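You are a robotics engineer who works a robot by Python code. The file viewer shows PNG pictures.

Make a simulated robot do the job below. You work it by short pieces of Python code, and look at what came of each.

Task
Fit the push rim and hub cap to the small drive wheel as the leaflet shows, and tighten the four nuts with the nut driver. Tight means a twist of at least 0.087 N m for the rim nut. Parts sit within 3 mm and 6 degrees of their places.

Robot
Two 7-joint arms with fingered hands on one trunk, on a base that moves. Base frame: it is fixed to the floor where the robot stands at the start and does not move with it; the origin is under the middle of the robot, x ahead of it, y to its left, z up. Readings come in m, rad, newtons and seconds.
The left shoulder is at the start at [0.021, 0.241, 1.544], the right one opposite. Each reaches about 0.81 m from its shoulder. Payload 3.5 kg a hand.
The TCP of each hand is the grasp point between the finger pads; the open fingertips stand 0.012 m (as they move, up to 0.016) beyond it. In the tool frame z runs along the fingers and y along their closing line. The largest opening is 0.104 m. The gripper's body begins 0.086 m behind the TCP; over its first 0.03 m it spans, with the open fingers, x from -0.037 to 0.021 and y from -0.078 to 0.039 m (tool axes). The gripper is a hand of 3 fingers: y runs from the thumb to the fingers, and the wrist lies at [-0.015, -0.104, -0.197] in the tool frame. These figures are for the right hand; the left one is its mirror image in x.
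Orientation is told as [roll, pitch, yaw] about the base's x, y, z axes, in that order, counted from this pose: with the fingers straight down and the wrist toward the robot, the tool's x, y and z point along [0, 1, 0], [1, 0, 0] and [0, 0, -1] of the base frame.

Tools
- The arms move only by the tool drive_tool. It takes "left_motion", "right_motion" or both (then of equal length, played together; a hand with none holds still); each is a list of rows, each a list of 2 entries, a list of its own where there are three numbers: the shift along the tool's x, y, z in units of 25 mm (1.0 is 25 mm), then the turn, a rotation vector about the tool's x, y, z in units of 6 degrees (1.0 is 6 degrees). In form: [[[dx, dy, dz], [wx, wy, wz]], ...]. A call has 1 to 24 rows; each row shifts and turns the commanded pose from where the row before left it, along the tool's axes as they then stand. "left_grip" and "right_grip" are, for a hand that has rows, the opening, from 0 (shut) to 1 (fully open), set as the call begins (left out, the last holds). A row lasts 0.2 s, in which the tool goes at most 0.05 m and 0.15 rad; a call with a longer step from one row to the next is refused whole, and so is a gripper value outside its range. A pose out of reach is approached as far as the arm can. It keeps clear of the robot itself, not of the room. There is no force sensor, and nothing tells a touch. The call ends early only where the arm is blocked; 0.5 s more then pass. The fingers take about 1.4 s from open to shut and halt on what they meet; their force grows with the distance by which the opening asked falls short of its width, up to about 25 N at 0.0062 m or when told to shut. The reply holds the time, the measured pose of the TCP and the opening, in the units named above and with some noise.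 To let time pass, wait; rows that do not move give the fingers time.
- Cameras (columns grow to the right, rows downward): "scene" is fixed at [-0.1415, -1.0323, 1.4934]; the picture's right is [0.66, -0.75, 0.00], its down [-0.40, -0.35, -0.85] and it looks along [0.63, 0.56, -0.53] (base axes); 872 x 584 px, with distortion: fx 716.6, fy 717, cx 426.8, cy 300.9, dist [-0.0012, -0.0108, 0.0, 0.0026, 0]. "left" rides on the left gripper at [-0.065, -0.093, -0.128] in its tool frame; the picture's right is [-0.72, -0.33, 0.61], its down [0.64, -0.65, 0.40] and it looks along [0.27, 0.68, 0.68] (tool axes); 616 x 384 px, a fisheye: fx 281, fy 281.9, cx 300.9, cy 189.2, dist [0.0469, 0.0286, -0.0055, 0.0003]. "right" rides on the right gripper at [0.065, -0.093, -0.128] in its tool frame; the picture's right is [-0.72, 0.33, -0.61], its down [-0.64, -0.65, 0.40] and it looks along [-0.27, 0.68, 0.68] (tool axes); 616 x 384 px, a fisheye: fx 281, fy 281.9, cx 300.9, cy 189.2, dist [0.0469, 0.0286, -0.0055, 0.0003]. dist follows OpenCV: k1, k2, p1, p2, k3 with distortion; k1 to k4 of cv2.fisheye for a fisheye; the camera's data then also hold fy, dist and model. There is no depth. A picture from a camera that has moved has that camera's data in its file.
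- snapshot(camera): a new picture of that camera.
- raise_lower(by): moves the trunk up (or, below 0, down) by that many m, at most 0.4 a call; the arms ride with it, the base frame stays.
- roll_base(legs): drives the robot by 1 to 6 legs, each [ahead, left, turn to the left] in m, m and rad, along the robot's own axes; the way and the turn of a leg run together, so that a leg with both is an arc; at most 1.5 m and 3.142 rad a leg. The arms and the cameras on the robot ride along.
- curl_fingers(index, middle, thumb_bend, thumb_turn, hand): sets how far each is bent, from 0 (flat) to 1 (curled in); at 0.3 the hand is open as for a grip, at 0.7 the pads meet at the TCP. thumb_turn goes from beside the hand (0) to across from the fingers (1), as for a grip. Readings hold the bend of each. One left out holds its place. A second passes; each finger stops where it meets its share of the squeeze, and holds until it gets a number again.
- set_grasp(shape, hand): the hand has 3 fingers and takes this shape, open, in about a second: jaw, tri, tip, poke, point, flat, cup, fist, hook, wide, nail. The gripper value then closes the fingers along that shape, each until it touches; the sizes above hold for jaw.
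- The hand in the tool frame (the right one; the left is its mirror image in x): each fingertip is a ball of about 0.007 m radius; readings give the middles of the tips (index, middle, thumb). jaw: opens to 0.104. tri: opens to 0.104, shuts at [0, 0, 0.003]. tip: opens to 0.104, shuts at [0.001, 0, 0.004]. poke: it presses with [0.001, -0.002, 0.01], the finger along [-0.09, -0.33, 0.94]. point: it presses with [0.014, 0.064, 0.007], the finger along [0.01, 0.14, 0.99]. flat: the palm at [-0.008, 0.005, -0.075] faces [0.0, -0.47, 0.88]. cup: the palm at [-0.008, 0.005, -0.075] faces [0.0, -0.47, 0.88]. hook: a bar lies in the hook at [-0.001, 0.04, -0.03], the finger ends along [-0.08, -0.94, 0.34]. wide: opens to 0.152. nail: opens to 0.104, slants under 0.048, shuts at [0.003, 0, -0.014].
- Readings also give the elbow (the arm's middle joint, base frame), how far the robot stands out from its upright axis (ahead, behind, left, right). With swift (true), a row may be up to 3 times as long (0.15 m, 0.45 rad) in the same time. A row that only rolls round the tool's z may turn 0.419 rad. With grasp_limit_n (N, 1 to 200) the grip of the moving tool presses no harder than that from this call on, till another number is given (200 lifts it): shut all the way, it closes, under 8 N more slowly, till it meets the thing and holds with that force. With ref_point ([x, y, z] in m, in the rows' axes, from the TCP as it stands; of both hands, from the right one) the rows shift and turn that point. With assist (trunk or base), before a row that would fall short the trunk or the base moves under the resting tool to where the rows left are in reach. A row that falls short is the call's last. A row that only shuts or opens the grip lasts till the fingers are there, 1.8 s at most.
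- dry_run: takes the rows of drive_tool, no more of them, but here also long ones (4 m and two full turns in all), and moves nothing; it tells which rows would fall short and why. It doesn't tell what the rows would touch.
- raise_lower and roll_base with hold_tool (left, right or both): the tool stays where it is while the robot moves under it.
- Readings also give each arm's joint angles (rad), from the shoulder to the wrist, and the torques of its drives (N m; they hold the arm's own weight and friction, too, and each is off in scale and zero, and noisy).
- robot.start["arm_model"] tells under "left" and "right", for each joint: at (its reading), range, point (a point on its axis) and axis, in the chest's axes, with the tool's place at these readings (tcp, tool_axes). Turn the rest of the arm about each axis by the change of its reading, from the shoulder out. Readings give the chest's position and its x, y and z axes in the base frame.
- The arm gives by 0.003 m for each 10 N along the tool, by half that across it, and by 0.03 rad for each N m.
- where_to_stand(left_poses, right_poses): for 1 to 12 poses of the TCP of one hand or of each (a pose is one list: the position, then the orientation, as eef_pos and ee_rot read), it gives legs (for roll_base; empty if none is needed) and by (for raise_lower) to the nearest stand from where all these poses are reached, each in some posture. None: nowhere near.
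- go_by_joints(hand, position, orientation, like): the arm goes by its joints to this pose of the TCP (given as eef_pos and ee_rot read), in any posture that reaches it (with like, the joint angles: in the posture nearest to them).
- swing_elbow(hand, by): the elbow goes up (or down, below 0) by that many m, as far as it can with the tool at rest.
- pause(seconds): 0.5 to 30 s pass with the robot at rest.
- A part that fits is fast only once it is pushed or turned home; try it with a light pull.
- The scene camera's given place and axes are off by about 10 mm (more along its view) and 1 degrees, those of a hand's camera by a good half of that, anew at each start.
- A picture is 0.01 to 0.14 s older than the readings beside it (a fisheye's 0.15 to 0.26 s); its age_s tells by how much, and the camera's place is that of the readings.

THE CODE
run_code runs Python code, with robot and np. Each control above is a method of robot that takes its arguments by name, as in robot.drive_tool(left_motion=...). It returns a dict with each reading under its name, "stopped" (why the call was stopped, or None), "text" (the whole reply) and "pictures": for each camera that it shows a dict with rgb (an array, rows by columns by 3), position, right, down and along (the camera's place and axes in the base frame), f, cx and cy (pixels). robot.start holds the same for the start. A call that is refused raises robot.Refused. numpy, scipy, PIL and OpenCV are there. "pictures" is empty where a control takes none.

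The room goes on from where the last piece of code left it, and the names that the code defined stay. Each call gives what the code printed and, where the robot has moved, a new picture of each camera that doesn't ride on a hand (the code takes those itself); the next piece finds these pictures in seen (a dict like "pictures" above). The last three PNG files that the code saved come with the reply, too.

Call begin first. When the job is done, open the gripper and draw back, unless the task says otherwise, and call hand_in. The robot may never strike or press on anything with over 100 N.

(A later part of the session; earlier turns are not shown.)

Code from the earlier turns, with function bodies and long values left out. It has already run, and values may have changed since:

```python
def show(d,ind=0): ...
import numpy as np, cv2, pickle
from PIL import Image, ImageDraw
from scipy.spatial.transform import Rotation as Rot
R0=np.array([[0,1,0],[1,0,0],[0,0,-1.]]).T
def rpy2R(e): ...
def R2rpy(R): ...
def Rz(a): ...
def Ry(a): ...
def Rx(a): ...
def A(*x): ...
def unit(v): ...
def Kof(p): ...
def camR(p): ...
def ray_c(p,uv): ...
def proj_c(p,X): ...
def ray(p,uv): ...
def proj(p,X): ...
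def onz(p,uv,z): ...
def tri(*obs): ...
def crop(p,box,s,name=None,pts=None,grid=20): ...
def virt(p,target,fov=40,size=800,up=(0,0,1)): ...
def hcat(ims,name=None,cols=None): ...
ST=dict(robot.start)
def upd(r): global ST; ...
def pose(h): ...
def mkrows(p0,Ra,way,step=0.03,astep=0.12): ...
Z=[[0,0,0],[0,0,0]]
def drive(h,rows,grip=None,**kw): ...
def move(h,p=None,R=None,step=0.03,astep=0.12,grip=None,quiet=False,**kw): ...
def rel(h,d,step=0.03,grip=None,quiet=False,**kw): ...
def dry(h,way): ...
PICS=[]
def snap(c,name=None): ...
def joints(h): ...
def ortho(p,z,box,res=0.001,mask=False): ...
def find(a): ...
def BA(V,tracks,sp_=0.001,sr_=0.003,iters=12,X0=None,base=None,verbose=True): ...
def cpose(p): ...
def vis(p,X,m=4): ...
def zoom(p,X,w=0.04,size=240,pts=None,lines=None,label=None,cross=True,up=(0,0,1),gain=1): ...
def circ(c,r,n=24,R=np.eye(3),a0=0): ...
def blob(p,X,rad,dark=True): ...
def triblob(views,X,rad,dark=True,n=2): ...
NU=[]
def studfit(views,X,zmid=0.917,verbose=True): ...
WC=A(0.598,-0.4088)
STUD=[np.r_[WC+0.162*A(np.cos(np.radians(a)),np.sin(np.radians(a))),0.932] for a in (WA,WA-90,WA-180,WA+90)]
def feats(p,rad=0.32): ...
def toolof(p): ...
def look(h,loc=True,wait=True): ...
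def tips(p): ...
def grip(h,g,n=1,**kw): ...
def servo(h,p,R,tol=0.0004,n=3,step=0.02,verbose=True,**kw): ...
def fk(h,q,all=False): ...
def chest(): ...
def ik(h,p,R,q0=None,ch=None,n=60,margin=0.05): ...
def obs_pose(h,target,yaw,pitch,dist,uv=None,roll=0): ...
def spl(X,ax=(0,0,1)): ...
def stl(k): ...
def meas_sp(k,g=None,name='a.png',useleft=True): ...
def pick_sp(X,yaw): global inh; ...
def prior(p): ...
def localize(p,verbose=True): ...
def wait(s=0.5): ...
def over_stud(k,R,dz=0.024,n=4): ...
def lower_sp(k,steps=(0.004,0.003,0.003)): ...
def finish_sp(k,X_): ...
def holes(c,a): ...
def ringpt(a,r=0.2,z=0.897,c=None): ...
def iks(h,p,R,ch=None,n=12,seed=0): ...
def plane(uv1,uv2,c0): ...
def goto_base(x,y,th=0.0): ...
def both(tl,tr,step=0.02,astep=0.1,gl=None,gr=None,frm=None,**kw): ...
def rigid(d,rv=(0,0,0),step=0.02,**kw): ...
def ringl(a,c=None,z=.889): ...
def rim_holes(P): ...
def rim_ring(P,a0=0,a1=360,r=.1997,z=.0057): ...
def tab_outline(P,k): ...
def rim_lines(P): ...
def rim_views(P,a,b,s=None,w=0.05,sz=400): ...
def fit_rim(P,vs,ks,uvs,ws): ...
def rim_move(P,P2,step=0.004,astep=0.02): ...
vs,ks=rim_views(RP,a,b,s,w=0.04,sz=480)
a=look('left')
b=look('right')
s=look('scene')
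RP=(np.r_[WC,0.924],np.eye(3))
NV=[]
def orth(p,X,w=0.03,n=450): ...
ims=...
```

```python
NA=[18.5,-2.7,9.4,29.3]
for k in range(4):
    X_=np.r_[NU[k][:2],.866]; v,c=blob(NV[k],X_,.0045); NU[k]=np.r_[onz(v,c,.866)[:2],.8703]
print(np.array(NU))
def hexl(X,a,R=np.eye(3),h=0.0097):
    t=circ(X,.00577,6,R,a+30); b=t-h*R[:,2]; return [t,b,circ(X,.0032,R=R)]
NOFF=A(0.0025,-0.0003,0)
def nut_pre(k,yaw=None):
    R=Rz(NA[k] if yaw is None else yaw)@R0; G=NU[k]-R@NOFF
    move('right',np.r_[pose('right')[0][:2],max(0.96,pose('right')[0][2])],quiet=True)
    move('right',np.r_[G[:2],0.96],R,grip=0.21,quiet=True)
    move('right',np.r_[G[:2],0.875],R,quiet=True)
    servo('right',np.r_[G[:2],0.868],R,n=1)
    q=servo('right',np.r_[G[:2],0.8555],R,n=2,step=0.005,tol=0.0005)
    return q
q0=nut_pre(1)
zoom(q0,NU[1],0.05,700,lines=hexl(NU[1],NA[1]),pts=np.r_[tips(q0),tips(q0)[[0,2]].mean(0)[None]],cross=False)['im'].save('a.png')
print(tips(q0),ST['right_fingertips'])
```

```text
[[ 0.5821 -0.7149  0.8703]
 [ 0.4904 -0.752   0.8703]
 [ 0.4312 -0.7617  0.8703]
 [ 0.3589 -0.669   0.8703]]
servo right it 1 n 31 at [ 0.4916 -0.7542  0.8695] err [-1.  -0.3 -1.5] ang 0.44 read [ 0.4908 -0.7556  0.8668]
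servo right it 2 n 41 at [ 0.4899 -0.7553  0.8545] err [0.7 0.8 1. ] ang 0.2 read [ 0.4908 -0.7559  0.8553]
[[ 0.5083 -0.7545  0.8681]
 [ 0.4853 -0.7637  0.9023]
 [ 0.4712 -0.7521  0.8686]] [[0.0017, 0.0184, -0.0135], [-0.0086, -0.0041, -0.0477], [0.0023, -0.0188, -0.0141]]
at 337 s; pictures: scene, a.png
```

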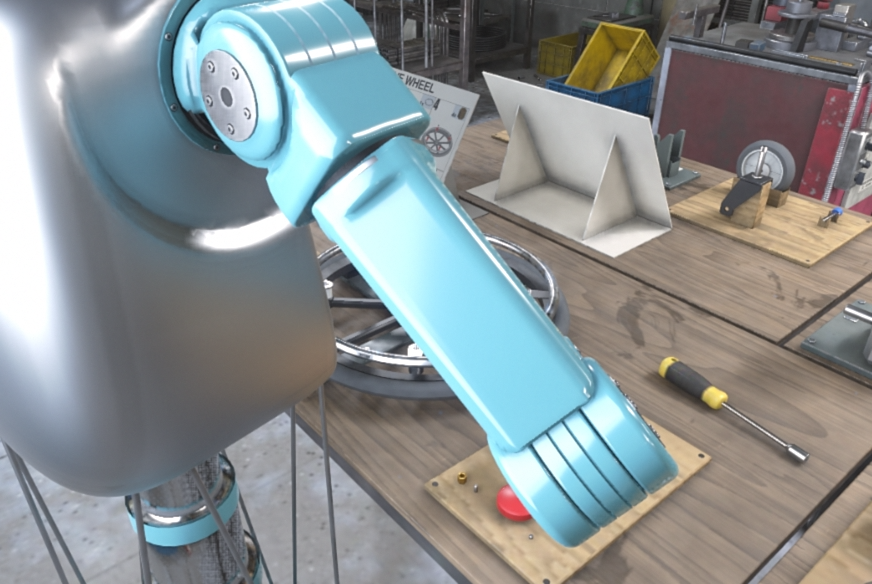

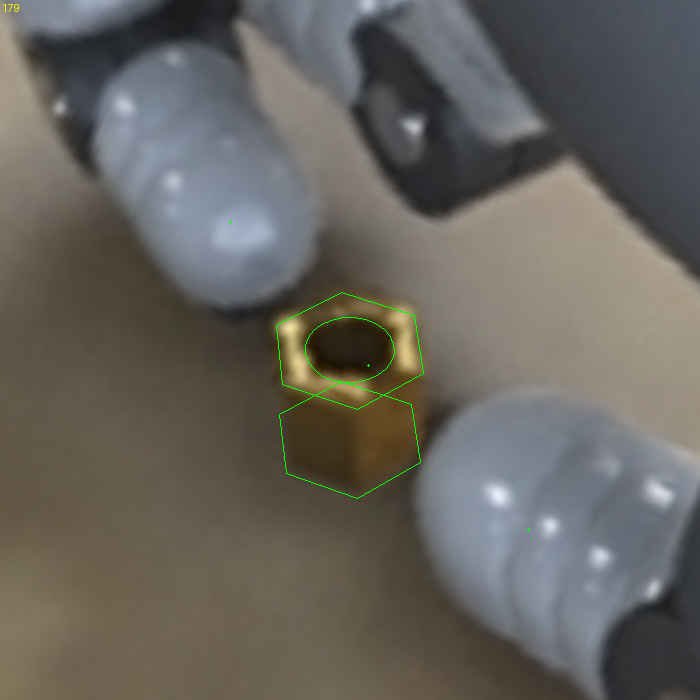

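```python
rel('right',(0.0004,0.0007,-0.0004))
grip('right',0,1,grasp_limit_n=5); grip('right',0,2)
q1=look('right'); t1,R1=toolof(q1); ninh=R1.T@(NU[1]-t1); print(ninh)
rel('right',(0,0,0.024),step=0.008); wait()
q2=look('right'); t2,R2=toolof(q2); X2=t2+R2@ninh; print(ST['right_finger_gap'],ST['right_fingertips'])
hcat([zoom(q,X_,0.04,600,lines=hexl(X_,NA[1]),pts=tips(q),cross=False)['im'] for q,X_ in((q1,NU[1]),(q2,X2))],'a.png')
```

```text
right at [ 0.4908 -0.7536  0.8549] moved mm [ 0.   2.3 -0.4] gap 0.0222
right gap 0.0063 tips [[0.0022, 0.009, -0.0146], [-0.0083, -0.0044, -0.0511], [0.0039, -0.0131, -0.0158]] bend [0.75, 0.96, 0.5, 1.0]
right gap 0.005 tips [[0.0039, 0.0076, -0.0129], [-0.0092, -0.0036, -0.0557], [0.0034, -0.0134, -0.0142]] bend [0.75, 0.99, 0.5, 1.0]
loc right 180 n 30 / 53 med 0.63 dx [-0.1  0.4  0.   0.2  0.8 -0.5] sd [0.12 0.24 0.27]
[ 0.0011 -0.     -0.0153]
right at [ 0.4897 -0.7551  0.8776] moved mm [-1.2 -1.4 22.6] gap 0.0048
loc right 181 n 31 / 46 med 0.47 dx [-0.2  0.6 -0.1  0.6  1.1  1.4] sd [0.19 0.29 0.34]
0.0048 [[0.0039, 0.0076, -0.0129], [-0.0092, -0.0036, -0.0557], [0.0034, -0.0134, -0.0142]]
at 342 s; pictures: scene, a.png
```

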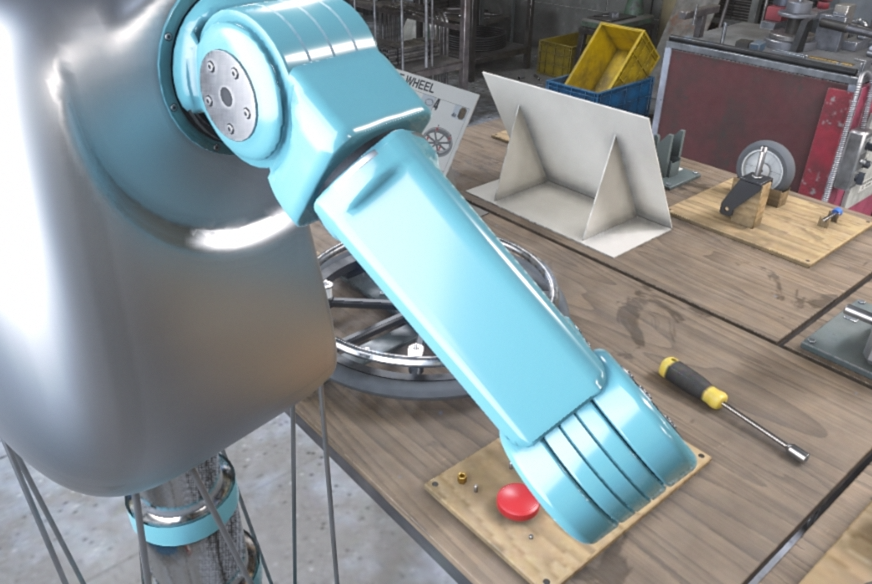

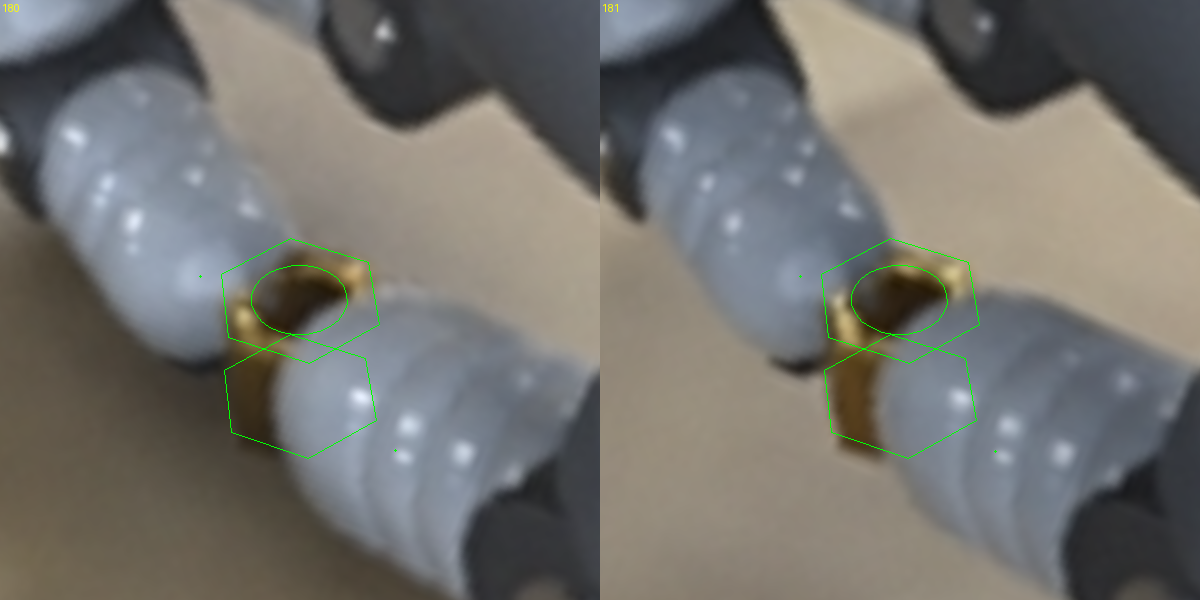

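```python
for k in range(4): STUD[k][2]=0.9315
move('right',np.r_[pose('right')[0][:2],0.975],step=0.015,quiet=True)
RR=Rz(0)@R0
move('right',STUD[2]+A(0,0,0.04)-RR@ninh,RR)
Pl,Rl,cam=obs_pose('left',STUD[2]+A(0,0,.008),-60,-42,0.15); print(Pl,cam,ik('left',Pl,Rl)[:2])
move('left',Pl+A(0,0.1,0.05),Rl,grip=0.15); move('left',Pl,Rl)
move('right',STUD[2]+A(0,0,0.017)-RR@ninh,RR); wait()
def nut_view(k,name='a.png',w=0.035,sz=600,yaw=None,left=True):
    q=look('right',False); localize(q,False); t,Rt=toolof(q); X=t+Rt@ninh
    ps=[q]
    if left: l=look('left',False); localize(l,False); ps.append(l)
    ya=np.degrees(np.arctan2(Rt[1,1],Rt[0,1]))
    vs=[zoom(p,X-A(0,0,.009),w,sz,lines=hexl(X,ya)+[circ(STUD[k],.003),circ(np.r_[STUD[k][:2],.924],.003)],cross=False,gain=1.25) for p in ps]
    print('nut top (pred)',((X-STUD[k])*1e3).round(1),'yaw',ya.round(1),'gap',ST['right_finger_gap'],'n',[p['nin'] for p in ps])
    if name: hcat([v['im'] for v in vs],name)
    return X,vs,ps
X_,vs,ps=nut_view(2)
```

```text
right at [ 0.4672 -0.5031  0.9555] err mm [ 1.5  0.1 -0.7] deg [ 0.    0.4  -0.11] gap 0.0054
[ 0.5743 -0.4816  0.9845] [ 0.4418 -0.3769  1.0184] (array([ 0.6443,  0.4489, -1.2962,  1.4464,  0.1663,  0.1019,  0.5652]), np.float64(9.104673795970111e-05))
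left at [ 0.5732 -0.3803  1.0338] err mm [-1.1  1.3 -0.7] deg [ 0.07 -0.01 -0.41] gap 0.0162
left at [ 0.575  -0.4815  0.9842] err mm [ 0.7  0.1 -0.3] deg [0.1  0.06 0.07] gap 0.0162
right at [ 0.4657 -0.5039  0.9309] err mm [ 0.  -0.7 -2.3] deg [0.11 0.06 0.23] gap 0.0054
nut top (pred) [-0.1  0.2 16. ] yaw 0.3 gap 0.0054 n [6, 0]
at 351 s; pictures: scene, a.png
```

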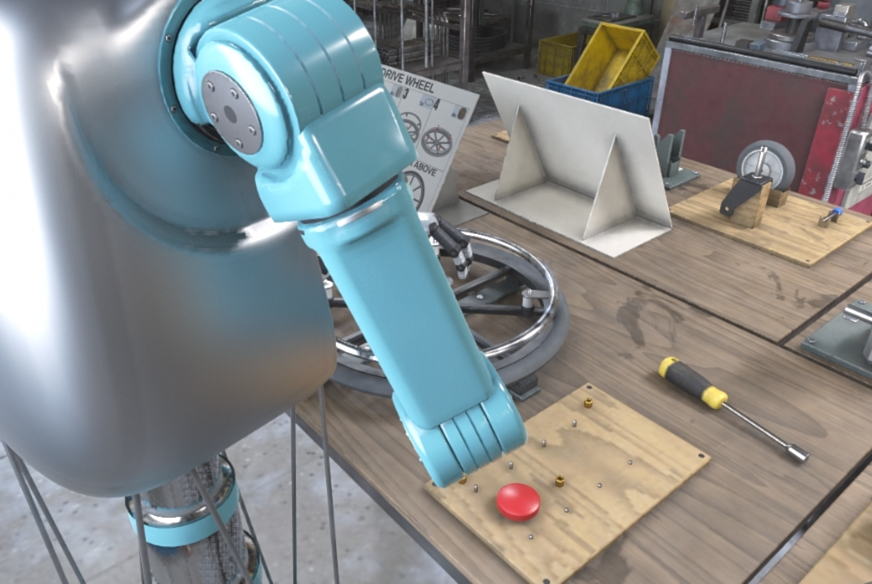

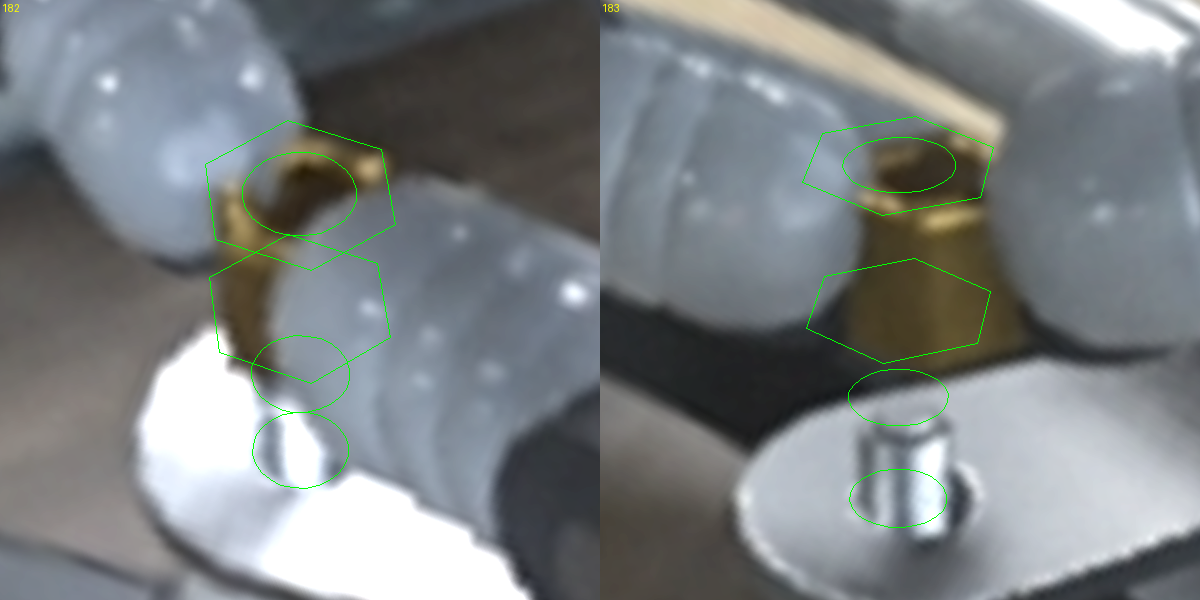

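```python
def enh(v,lines=None,g=0.6):
    im=Image.fromarray((255*(v['rgb']/255.)**g).astype(np.uint8)); D=ImageDraw.Draw(im)
    for L in (lines or []): D.line([tuple(q) for q in proj(v,L)],fill=(0,255,0))
    return im
def nutl(X,Q,h=0.0097):
    t=circ(X,.00577,6,Q,30); b=t-h*Q[:,2]; return [t,b,circ(X,.0032,R=Q)]+[np.array([t[i],b[i]]) for i in range(6)]
Xg=X_+A(-.0014,0.0002,-.0003); Qg=Ry(3.5)@Rz(0)
hcat([enh(v) for v in vs]+[enh(v,nutl(Xg,Qg)) for v in vs],'a.png',2)
```

```text
at 351 s; pictures: a.png
```

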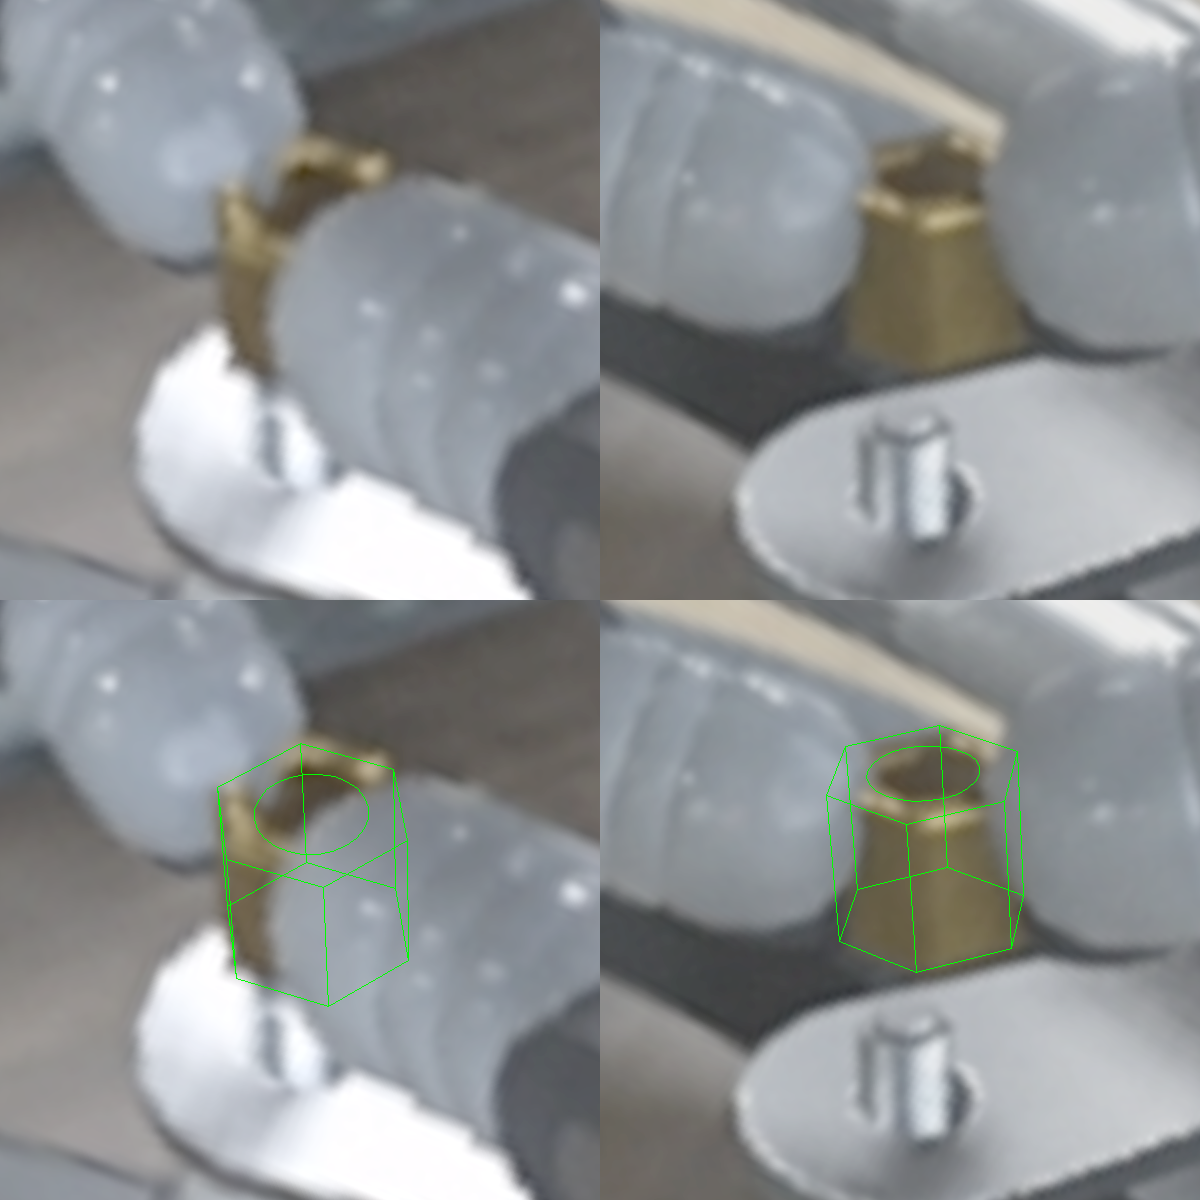

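```python
t,Rt=toolof(ps[0]); ninh=Rt.T@(Xg+A(0,0,.0003)-t); nQ=Rt.T@Ry(2.5)
def about(h,pt,Q,d=(0,0,0),step=0.003,astep=0.1,**kw):
    """turn the hand by Q about tool-frame point pt, and shift by d (base)"""
    p,R=pose(h); c=p+R@pt; R2=Q@R
    rv=Rot.from_matrix(Q).as_rotvec(); n=max(1,int(np.ceil(max(np.linalg.norm(d)/step,np.linalg.norm(rv)/astep))))
    way=[]
    for i in range(1,n+1):
        Ri=Rot.from_rotvec(rv*i/n).as_matrix()@R; way.append((c+np.array(d)*i/n-Ri@pt,Ri))
    return drive(h,mkrows(p,R,way,1,1),**kw)
def nut_view(k,name='a.png',w=0.03,sz=500,left=True):
    q=look('right',False); localize(q,False); t,Rt=toolof(q); X=t+Rt@ninh; Q=Rt@nQ
    ps=[q]
    if left: l=look('left',False); localize(l,False); ps.append(l)
    vs=[zoom(p,STUD[k]+A(0,0,.002),w,sz) for p in ps]
    L=nutl(X,Q)[:3]+[circ(STUD[k],.003),circ(np.r_[STUD[k][:2],.924],.003)]
    print('nut bottom (pred)',((X-.0097*Q[:,2]-STUD[k])*1e3).round(1),'tilt',np.degrees(Q[:2,2]).round(1),'gap',ST['right_finger_gap'],'n',[p['nin'] for p in ps])
    ims=[enh(v) for v in vs]+[enh(v,L) for v in vs]
    if name: hcat(ims,name,len(vs))
    return X,vs,ps,ims
about('right',ninh+A(0,0,.0097),Ry(-2.5),(0.0018,-0.0001,-0.004)); wait()
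X_,vs,ps,ims=nut_view(2)
```

```text
nut bottom (pred) [-0.8 -0.3  4. ] tilt [-0.1  0.2] gap 0.0054 n [4, 0]
at 352 s; pictures: scene, a.png
```

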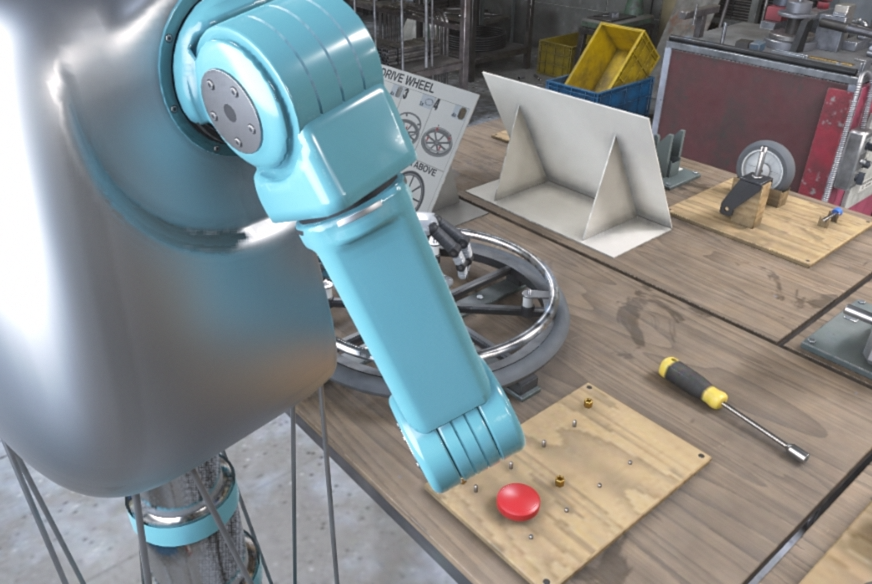

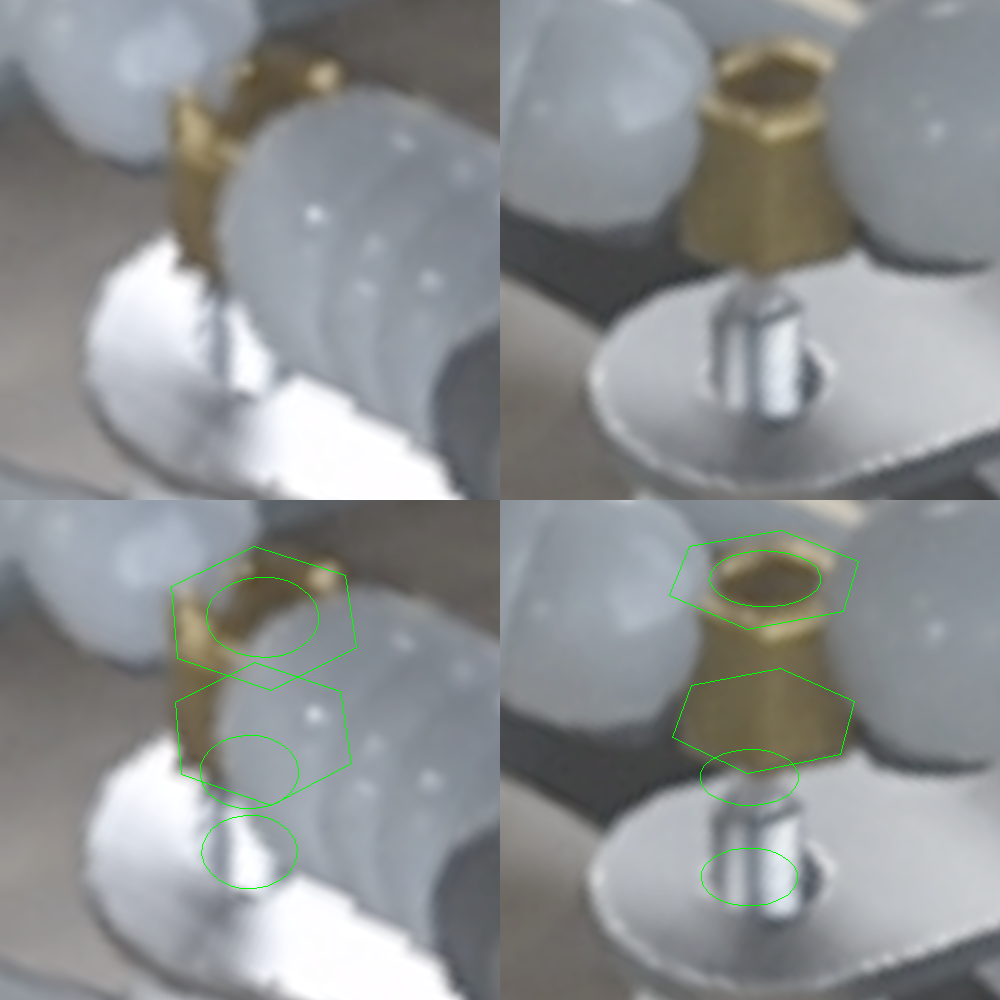

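```python
rel('right',(0.0007,0.00015,-0.002)); wait()
I=[]
for i in range(4):
    X_,vs,ps,ims=nut_view(2,None,sz=420); I.append(ims)
    if i<3: rel('right',(0,0,-0.002),step=0.001); wait()
hcat([i[0] for i in I]+[i[1] for i in I]+[i[3] for i in I],'a.png',4); joints('right')
```

```text
right at [ 0.4663 -0.505   0.9282] moved mm [-1.1 -1.2 -0.5] gap 0.0054
nut bottom (pred) [-0.7 -0.5  2.9] tilt [0.  0.1] gap 0.0054 n [4, 0]
right at [ 0.4662 -0.504   0.927 ] moved mm [-0.1  0.9 -1.2] gap 0.0054
nut bottom (pred) [-0.8 -0.3  1.3] tilt [-0.2  0.2] gap 0.0054 n [5, 0]
right at [ 0.4683 -0.5032  0.9251] moved mm [ 2.2  0.7 -1.9] gap 0.0055
nut bottom (pred) [-0.4  0.1 -1.1] tilt [-0.   0.2] gap 0.0055 n [3, 0]
right at [ 0.4666 -0.504   0.9236] moved mm [-1.8 -0.7 -1.5] gap 0.0055
nut bottom (pred) [-0.1  0.5 -2.2] tilt [0.  0.2] gap 0.0055 n [5, 0]
right q [0.211, 0.396, -1.045, 1.974, -0.258, -1.398, 1.127] tq [5.37, -0.15, 1.55, 5.76, -0.44, 0.08, -0.04] elbow [0.2223, -0.7658, 1.106] chest [0.1344, -0.432, 1.3852] base [0.1245, -0.4323, 0.011]
at 357 s; pictures: scene, a.png
```

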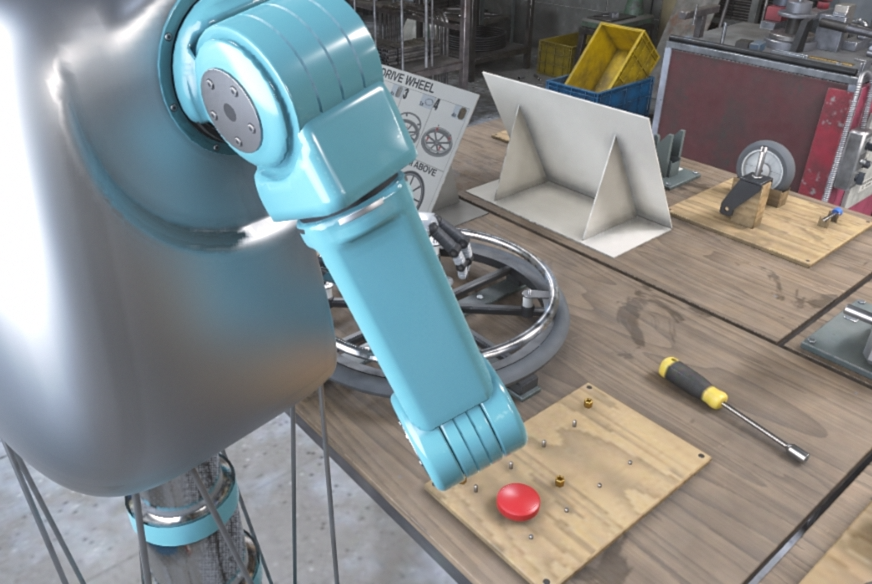

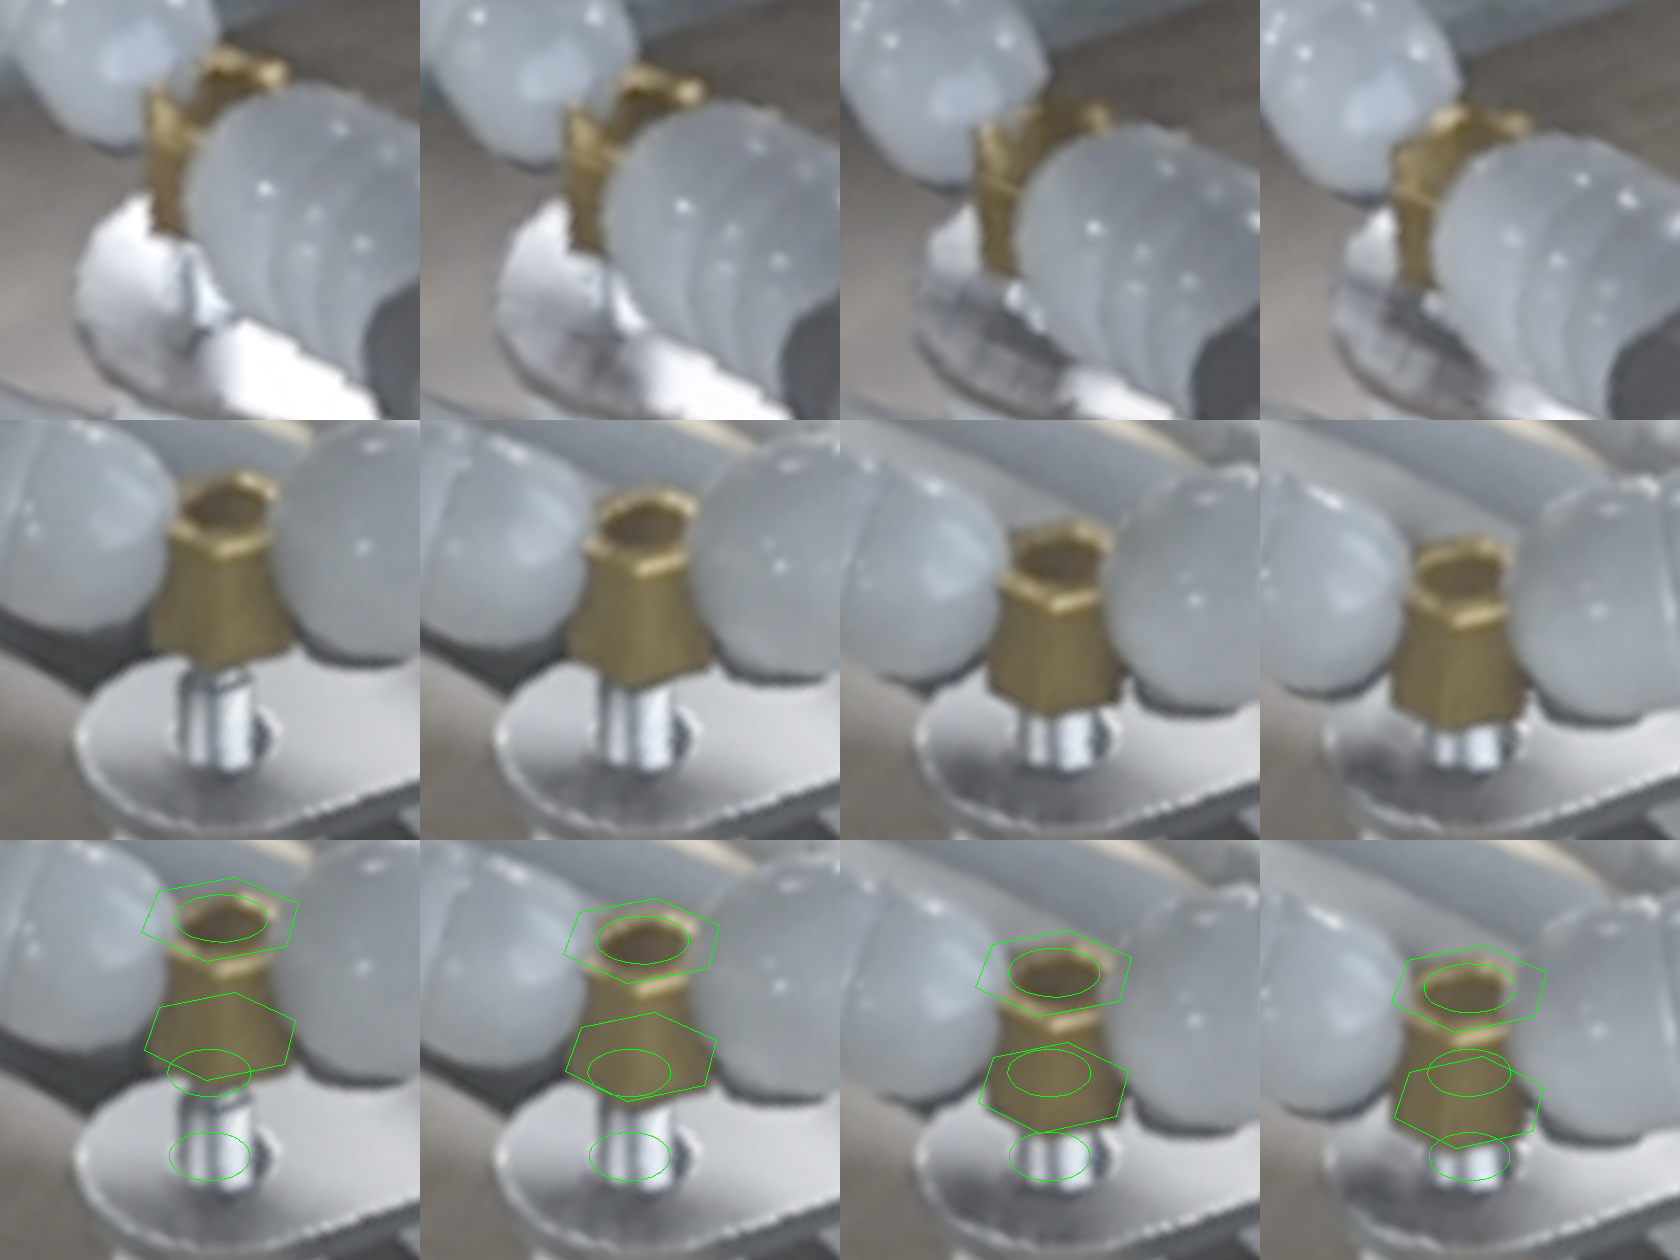

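```python
for k in range(4): STUD[k][2]=0.930
I=[]
rel('right',(-0.0008,-0.0003,0.0)); wait()
for i in range(3):
    X_,vs,ps,ims=nut_view(2,None,sz=420); I.append(ims); print(ST['right_joint torques'])
    if i<2: rel('right',(0,0,-0.0013),step=0.001); wait()
hcat([i[0] for i in I]+[i[1] for i in I]+[i[3] for i in I],'a.png',3)
```

```text
right at [ 0.4666 -0.504   0.9235] moved mm [0. 0. 0.] gap 0.0055
nut bottom (pred) [-0.3  0.3 -0.8] tilt [0.  0.2] gap 0.0055 n [7, 0]
[4.33, 0.75, 1.19, 5.04, -0.15, -0.27, -0.15]
right at [ 0.4666 -0.504   0.9234] moved mm [ 0.1  0.  -0.1] gap 0.0055
nut bottom (pred) [-0.1  0.3 -1.1] tilt [0.  0.2] gap 0.0056 n [6, 0]
[3.37, 2.02, 0.94, 5.0, -0.08, -0.16, -0.05]
right at [ 0.4677 -0.5045  0.9227] moved mm [ 1.1 -0.4 -0.5] gap 0.0056
nut bottom (pred) [-0.1  0.1 -1.5] tilt [0.  0.2] gap 0.0056 n [6, 0]
[3.18, 1.7, 0.7, 3.48, 0.29, -0.29, -0.15]
at 360 s; pictures: scene, a.png
```

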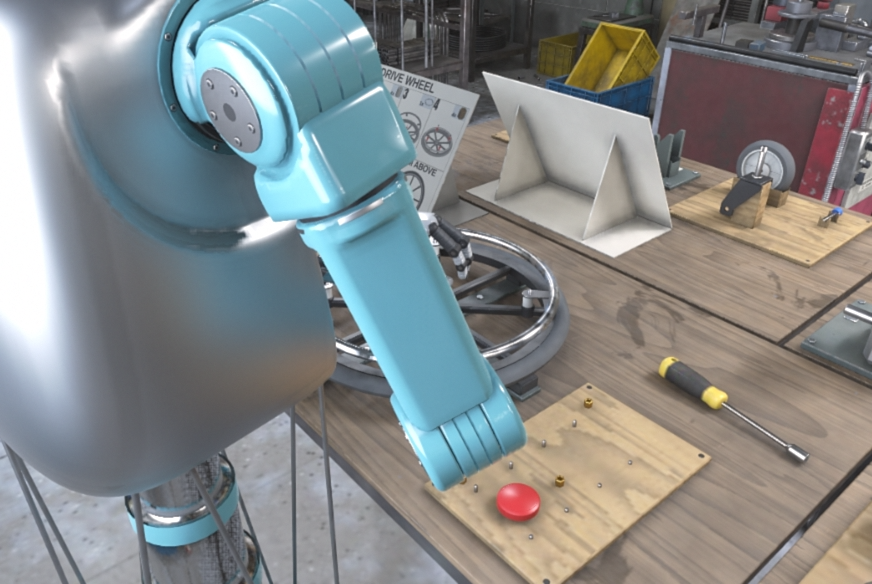

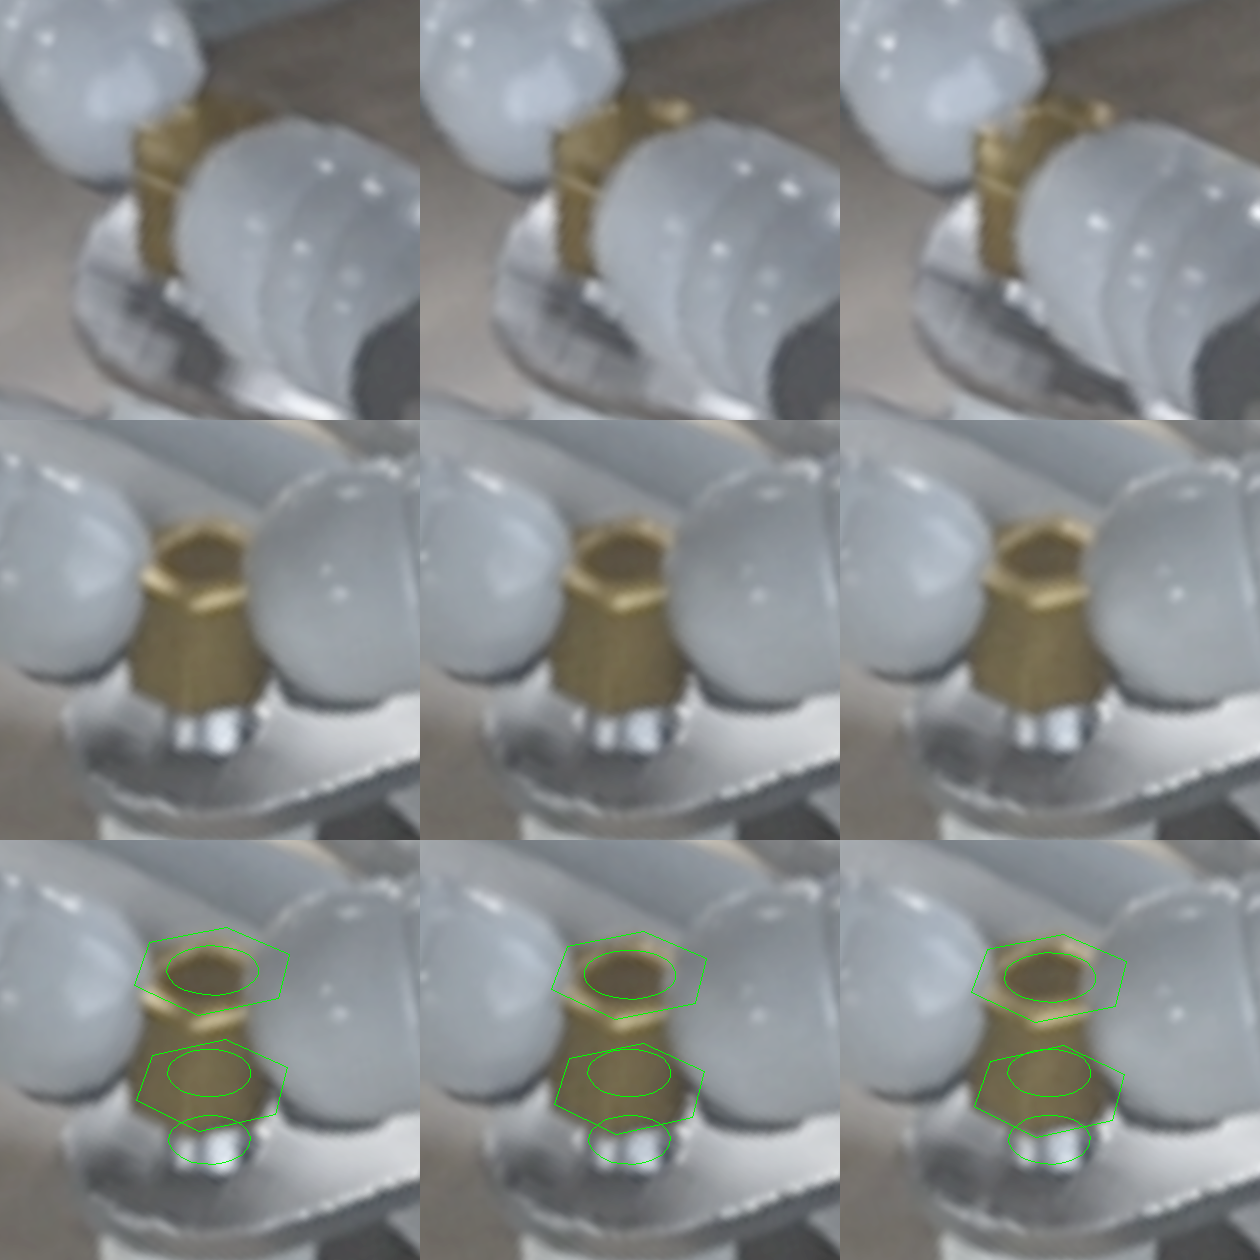

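```python
Ls=[p for p in PICS[183:] if p['cam']=='left']
ref=Ls[0]; ims=[]
for p in Ls:
    p2=dict(p); p2['fix']=ref['fix']
    v=zoom(p2,STUD[2]+A(0,0,.0),0.032,400); im=enh(v); D=ImageDraw.Draw(im); D.line([207,0,207,400],fill=(255,0,0)); D.text((2,2),str(p['id'])); ims.append(im)
hcat(ims,'a.png',5)
Image.fromarray(Ls[-1]['rgb']).resize((1232,768),Image.BICUBIC).save('b.png')
```

```text
at 360 s; pictures: a.png, b.png
```

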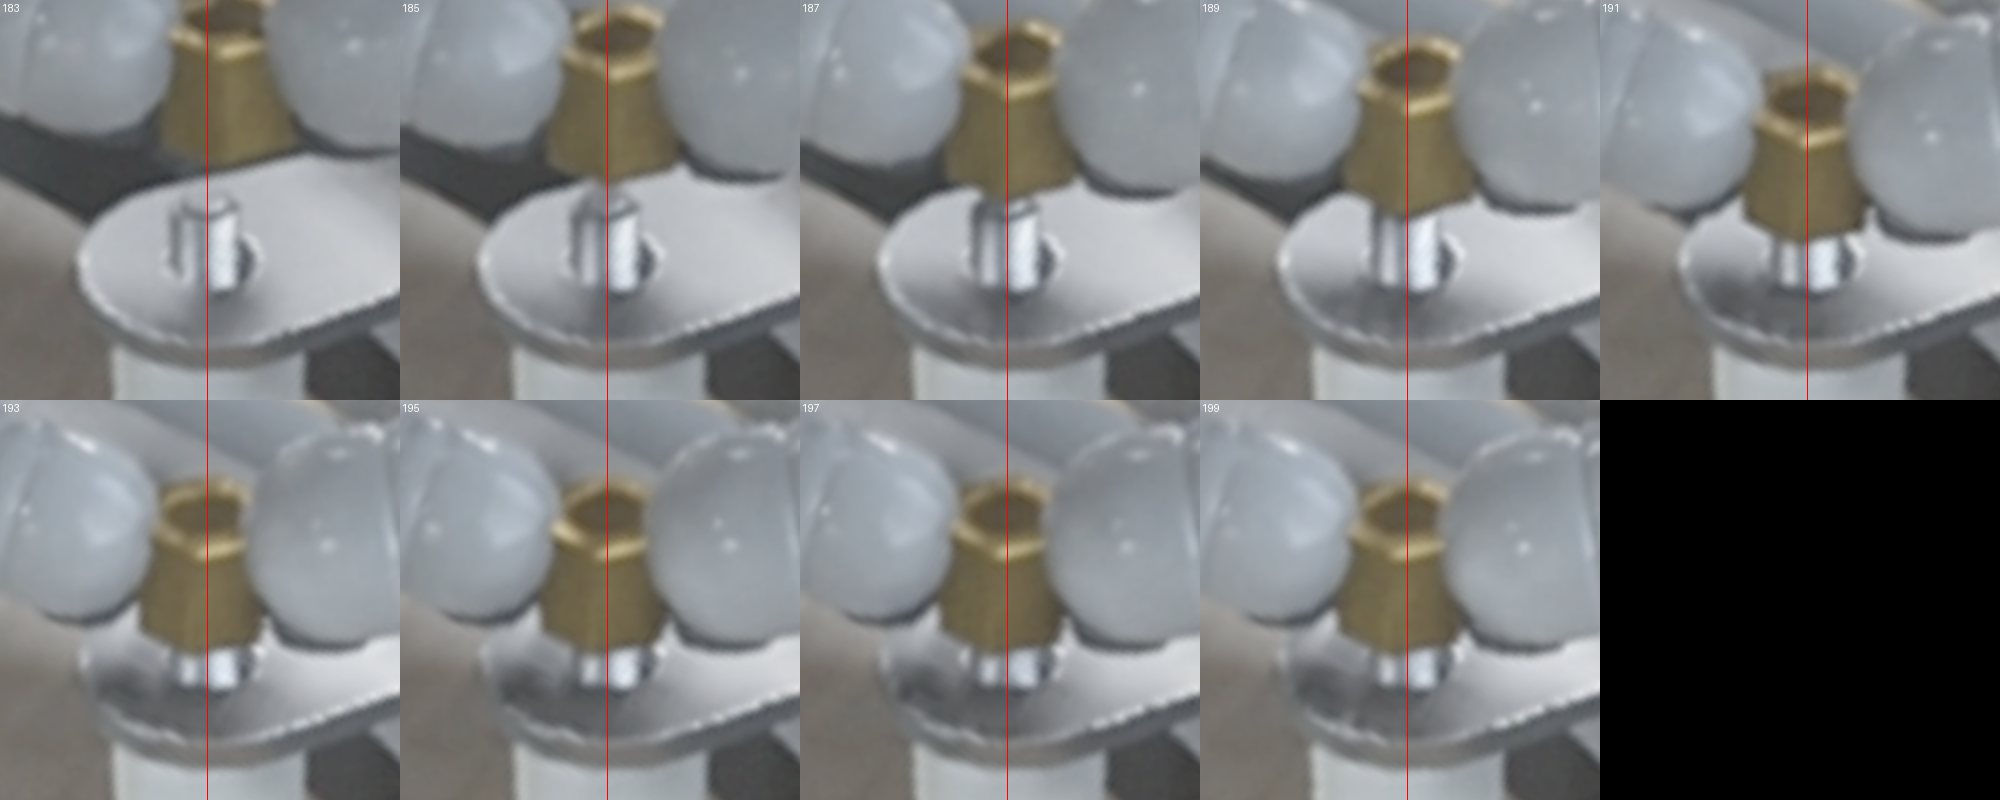

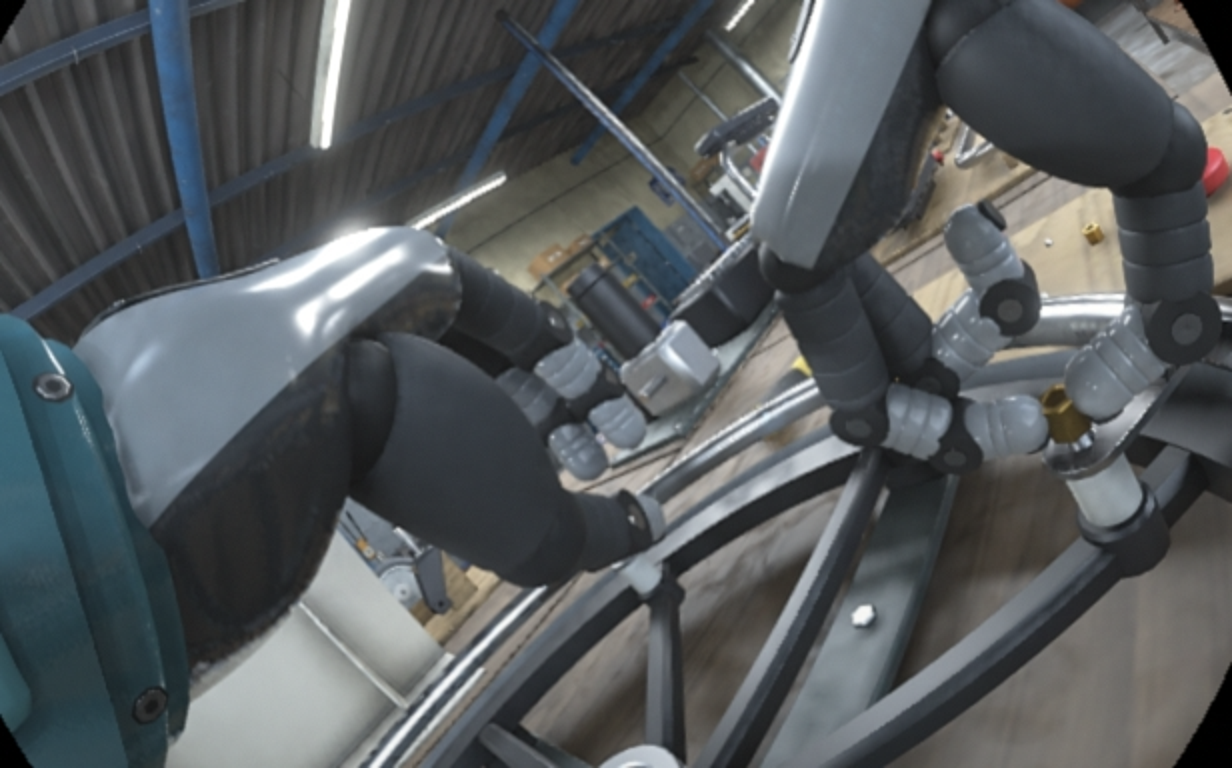

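```python
rel('right',(0,0,0.0012))
Pl2,Rl2,cam=obs_pose('left',STUD[2],-70,-48,0.23,uv=(500,200)); print(Pl2,cam,ik('left',Pl2,Rl2)[:2])
def turn_way(h,pt,deg,dz=0,astep=10,axis=(0,0,1),p0=None):
    p,R=p0 or pose(h); c=p+R@pt; n=max(1,int(np.ceil(abs(deg)/astep))); way=[]
    for i in range(1,n+1):
        Ri=Rot.from_rotvec(np.radians(deg)*i/n*np.array(axis)).as_matrix()@R; way.append((c+A(0,0,dz*i/n)-Ri@pt,Ri))
    return way
for d in(130,-130):
    print(robot.dry_run(right_motion=mkrows(*pose('right'),turn_way('right',ninh,d),1,1))['text'])
move('left',Pl2,Rl2)
l=look('left','a'); Image.fromarray(l['rgb']).resize((1232,768),Image.BICUBIC).save('b.png')
```

```text
right at [ 0.4676 -0.5045  0.9228] moved mm [-0.1  0.   0.1] gap 0.0056
[ 0.5598 -0.4216  1.0062] [ 0.4466 -0.2929  1.0235] (array([ 0.8794,  0.6354, -1.6207,  1.4346,  0.4403,  0.4954,  0.4825]), np.float64(8.23759151619106e-06))
every row is in reach
right fingertips at the last pose, as now bent (base frame): [[0.456, -0.497, 0.935], [0.474, -0.499, 0.978], [0.471, -0.512, 0.935]]
right hand would fall short: row 10, 11, 12, 13 (row 10: joint 6, 7 at its end (1 is at the shoulder); short by 0.002 m and 0.157 rad; the last pose is in reach with the trunk moved by -0.05 m; with assist the robot looks for a place from which the rows are in reach)
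right fingertips at the last pose, as now bent (base frame): [[0.461, -0.512, 0.935], [0.459, -0.494, 0.977], [0.473, -0.495, 0.935]]
left at [ 0.559  -0.4219  1.0061] err mm [-0.8 -0.3 -0.1] deg [-0.09 -0.12  0.24] gap 0.0162
loc: few 3
at 361 s; pictures: scene, b.png
```

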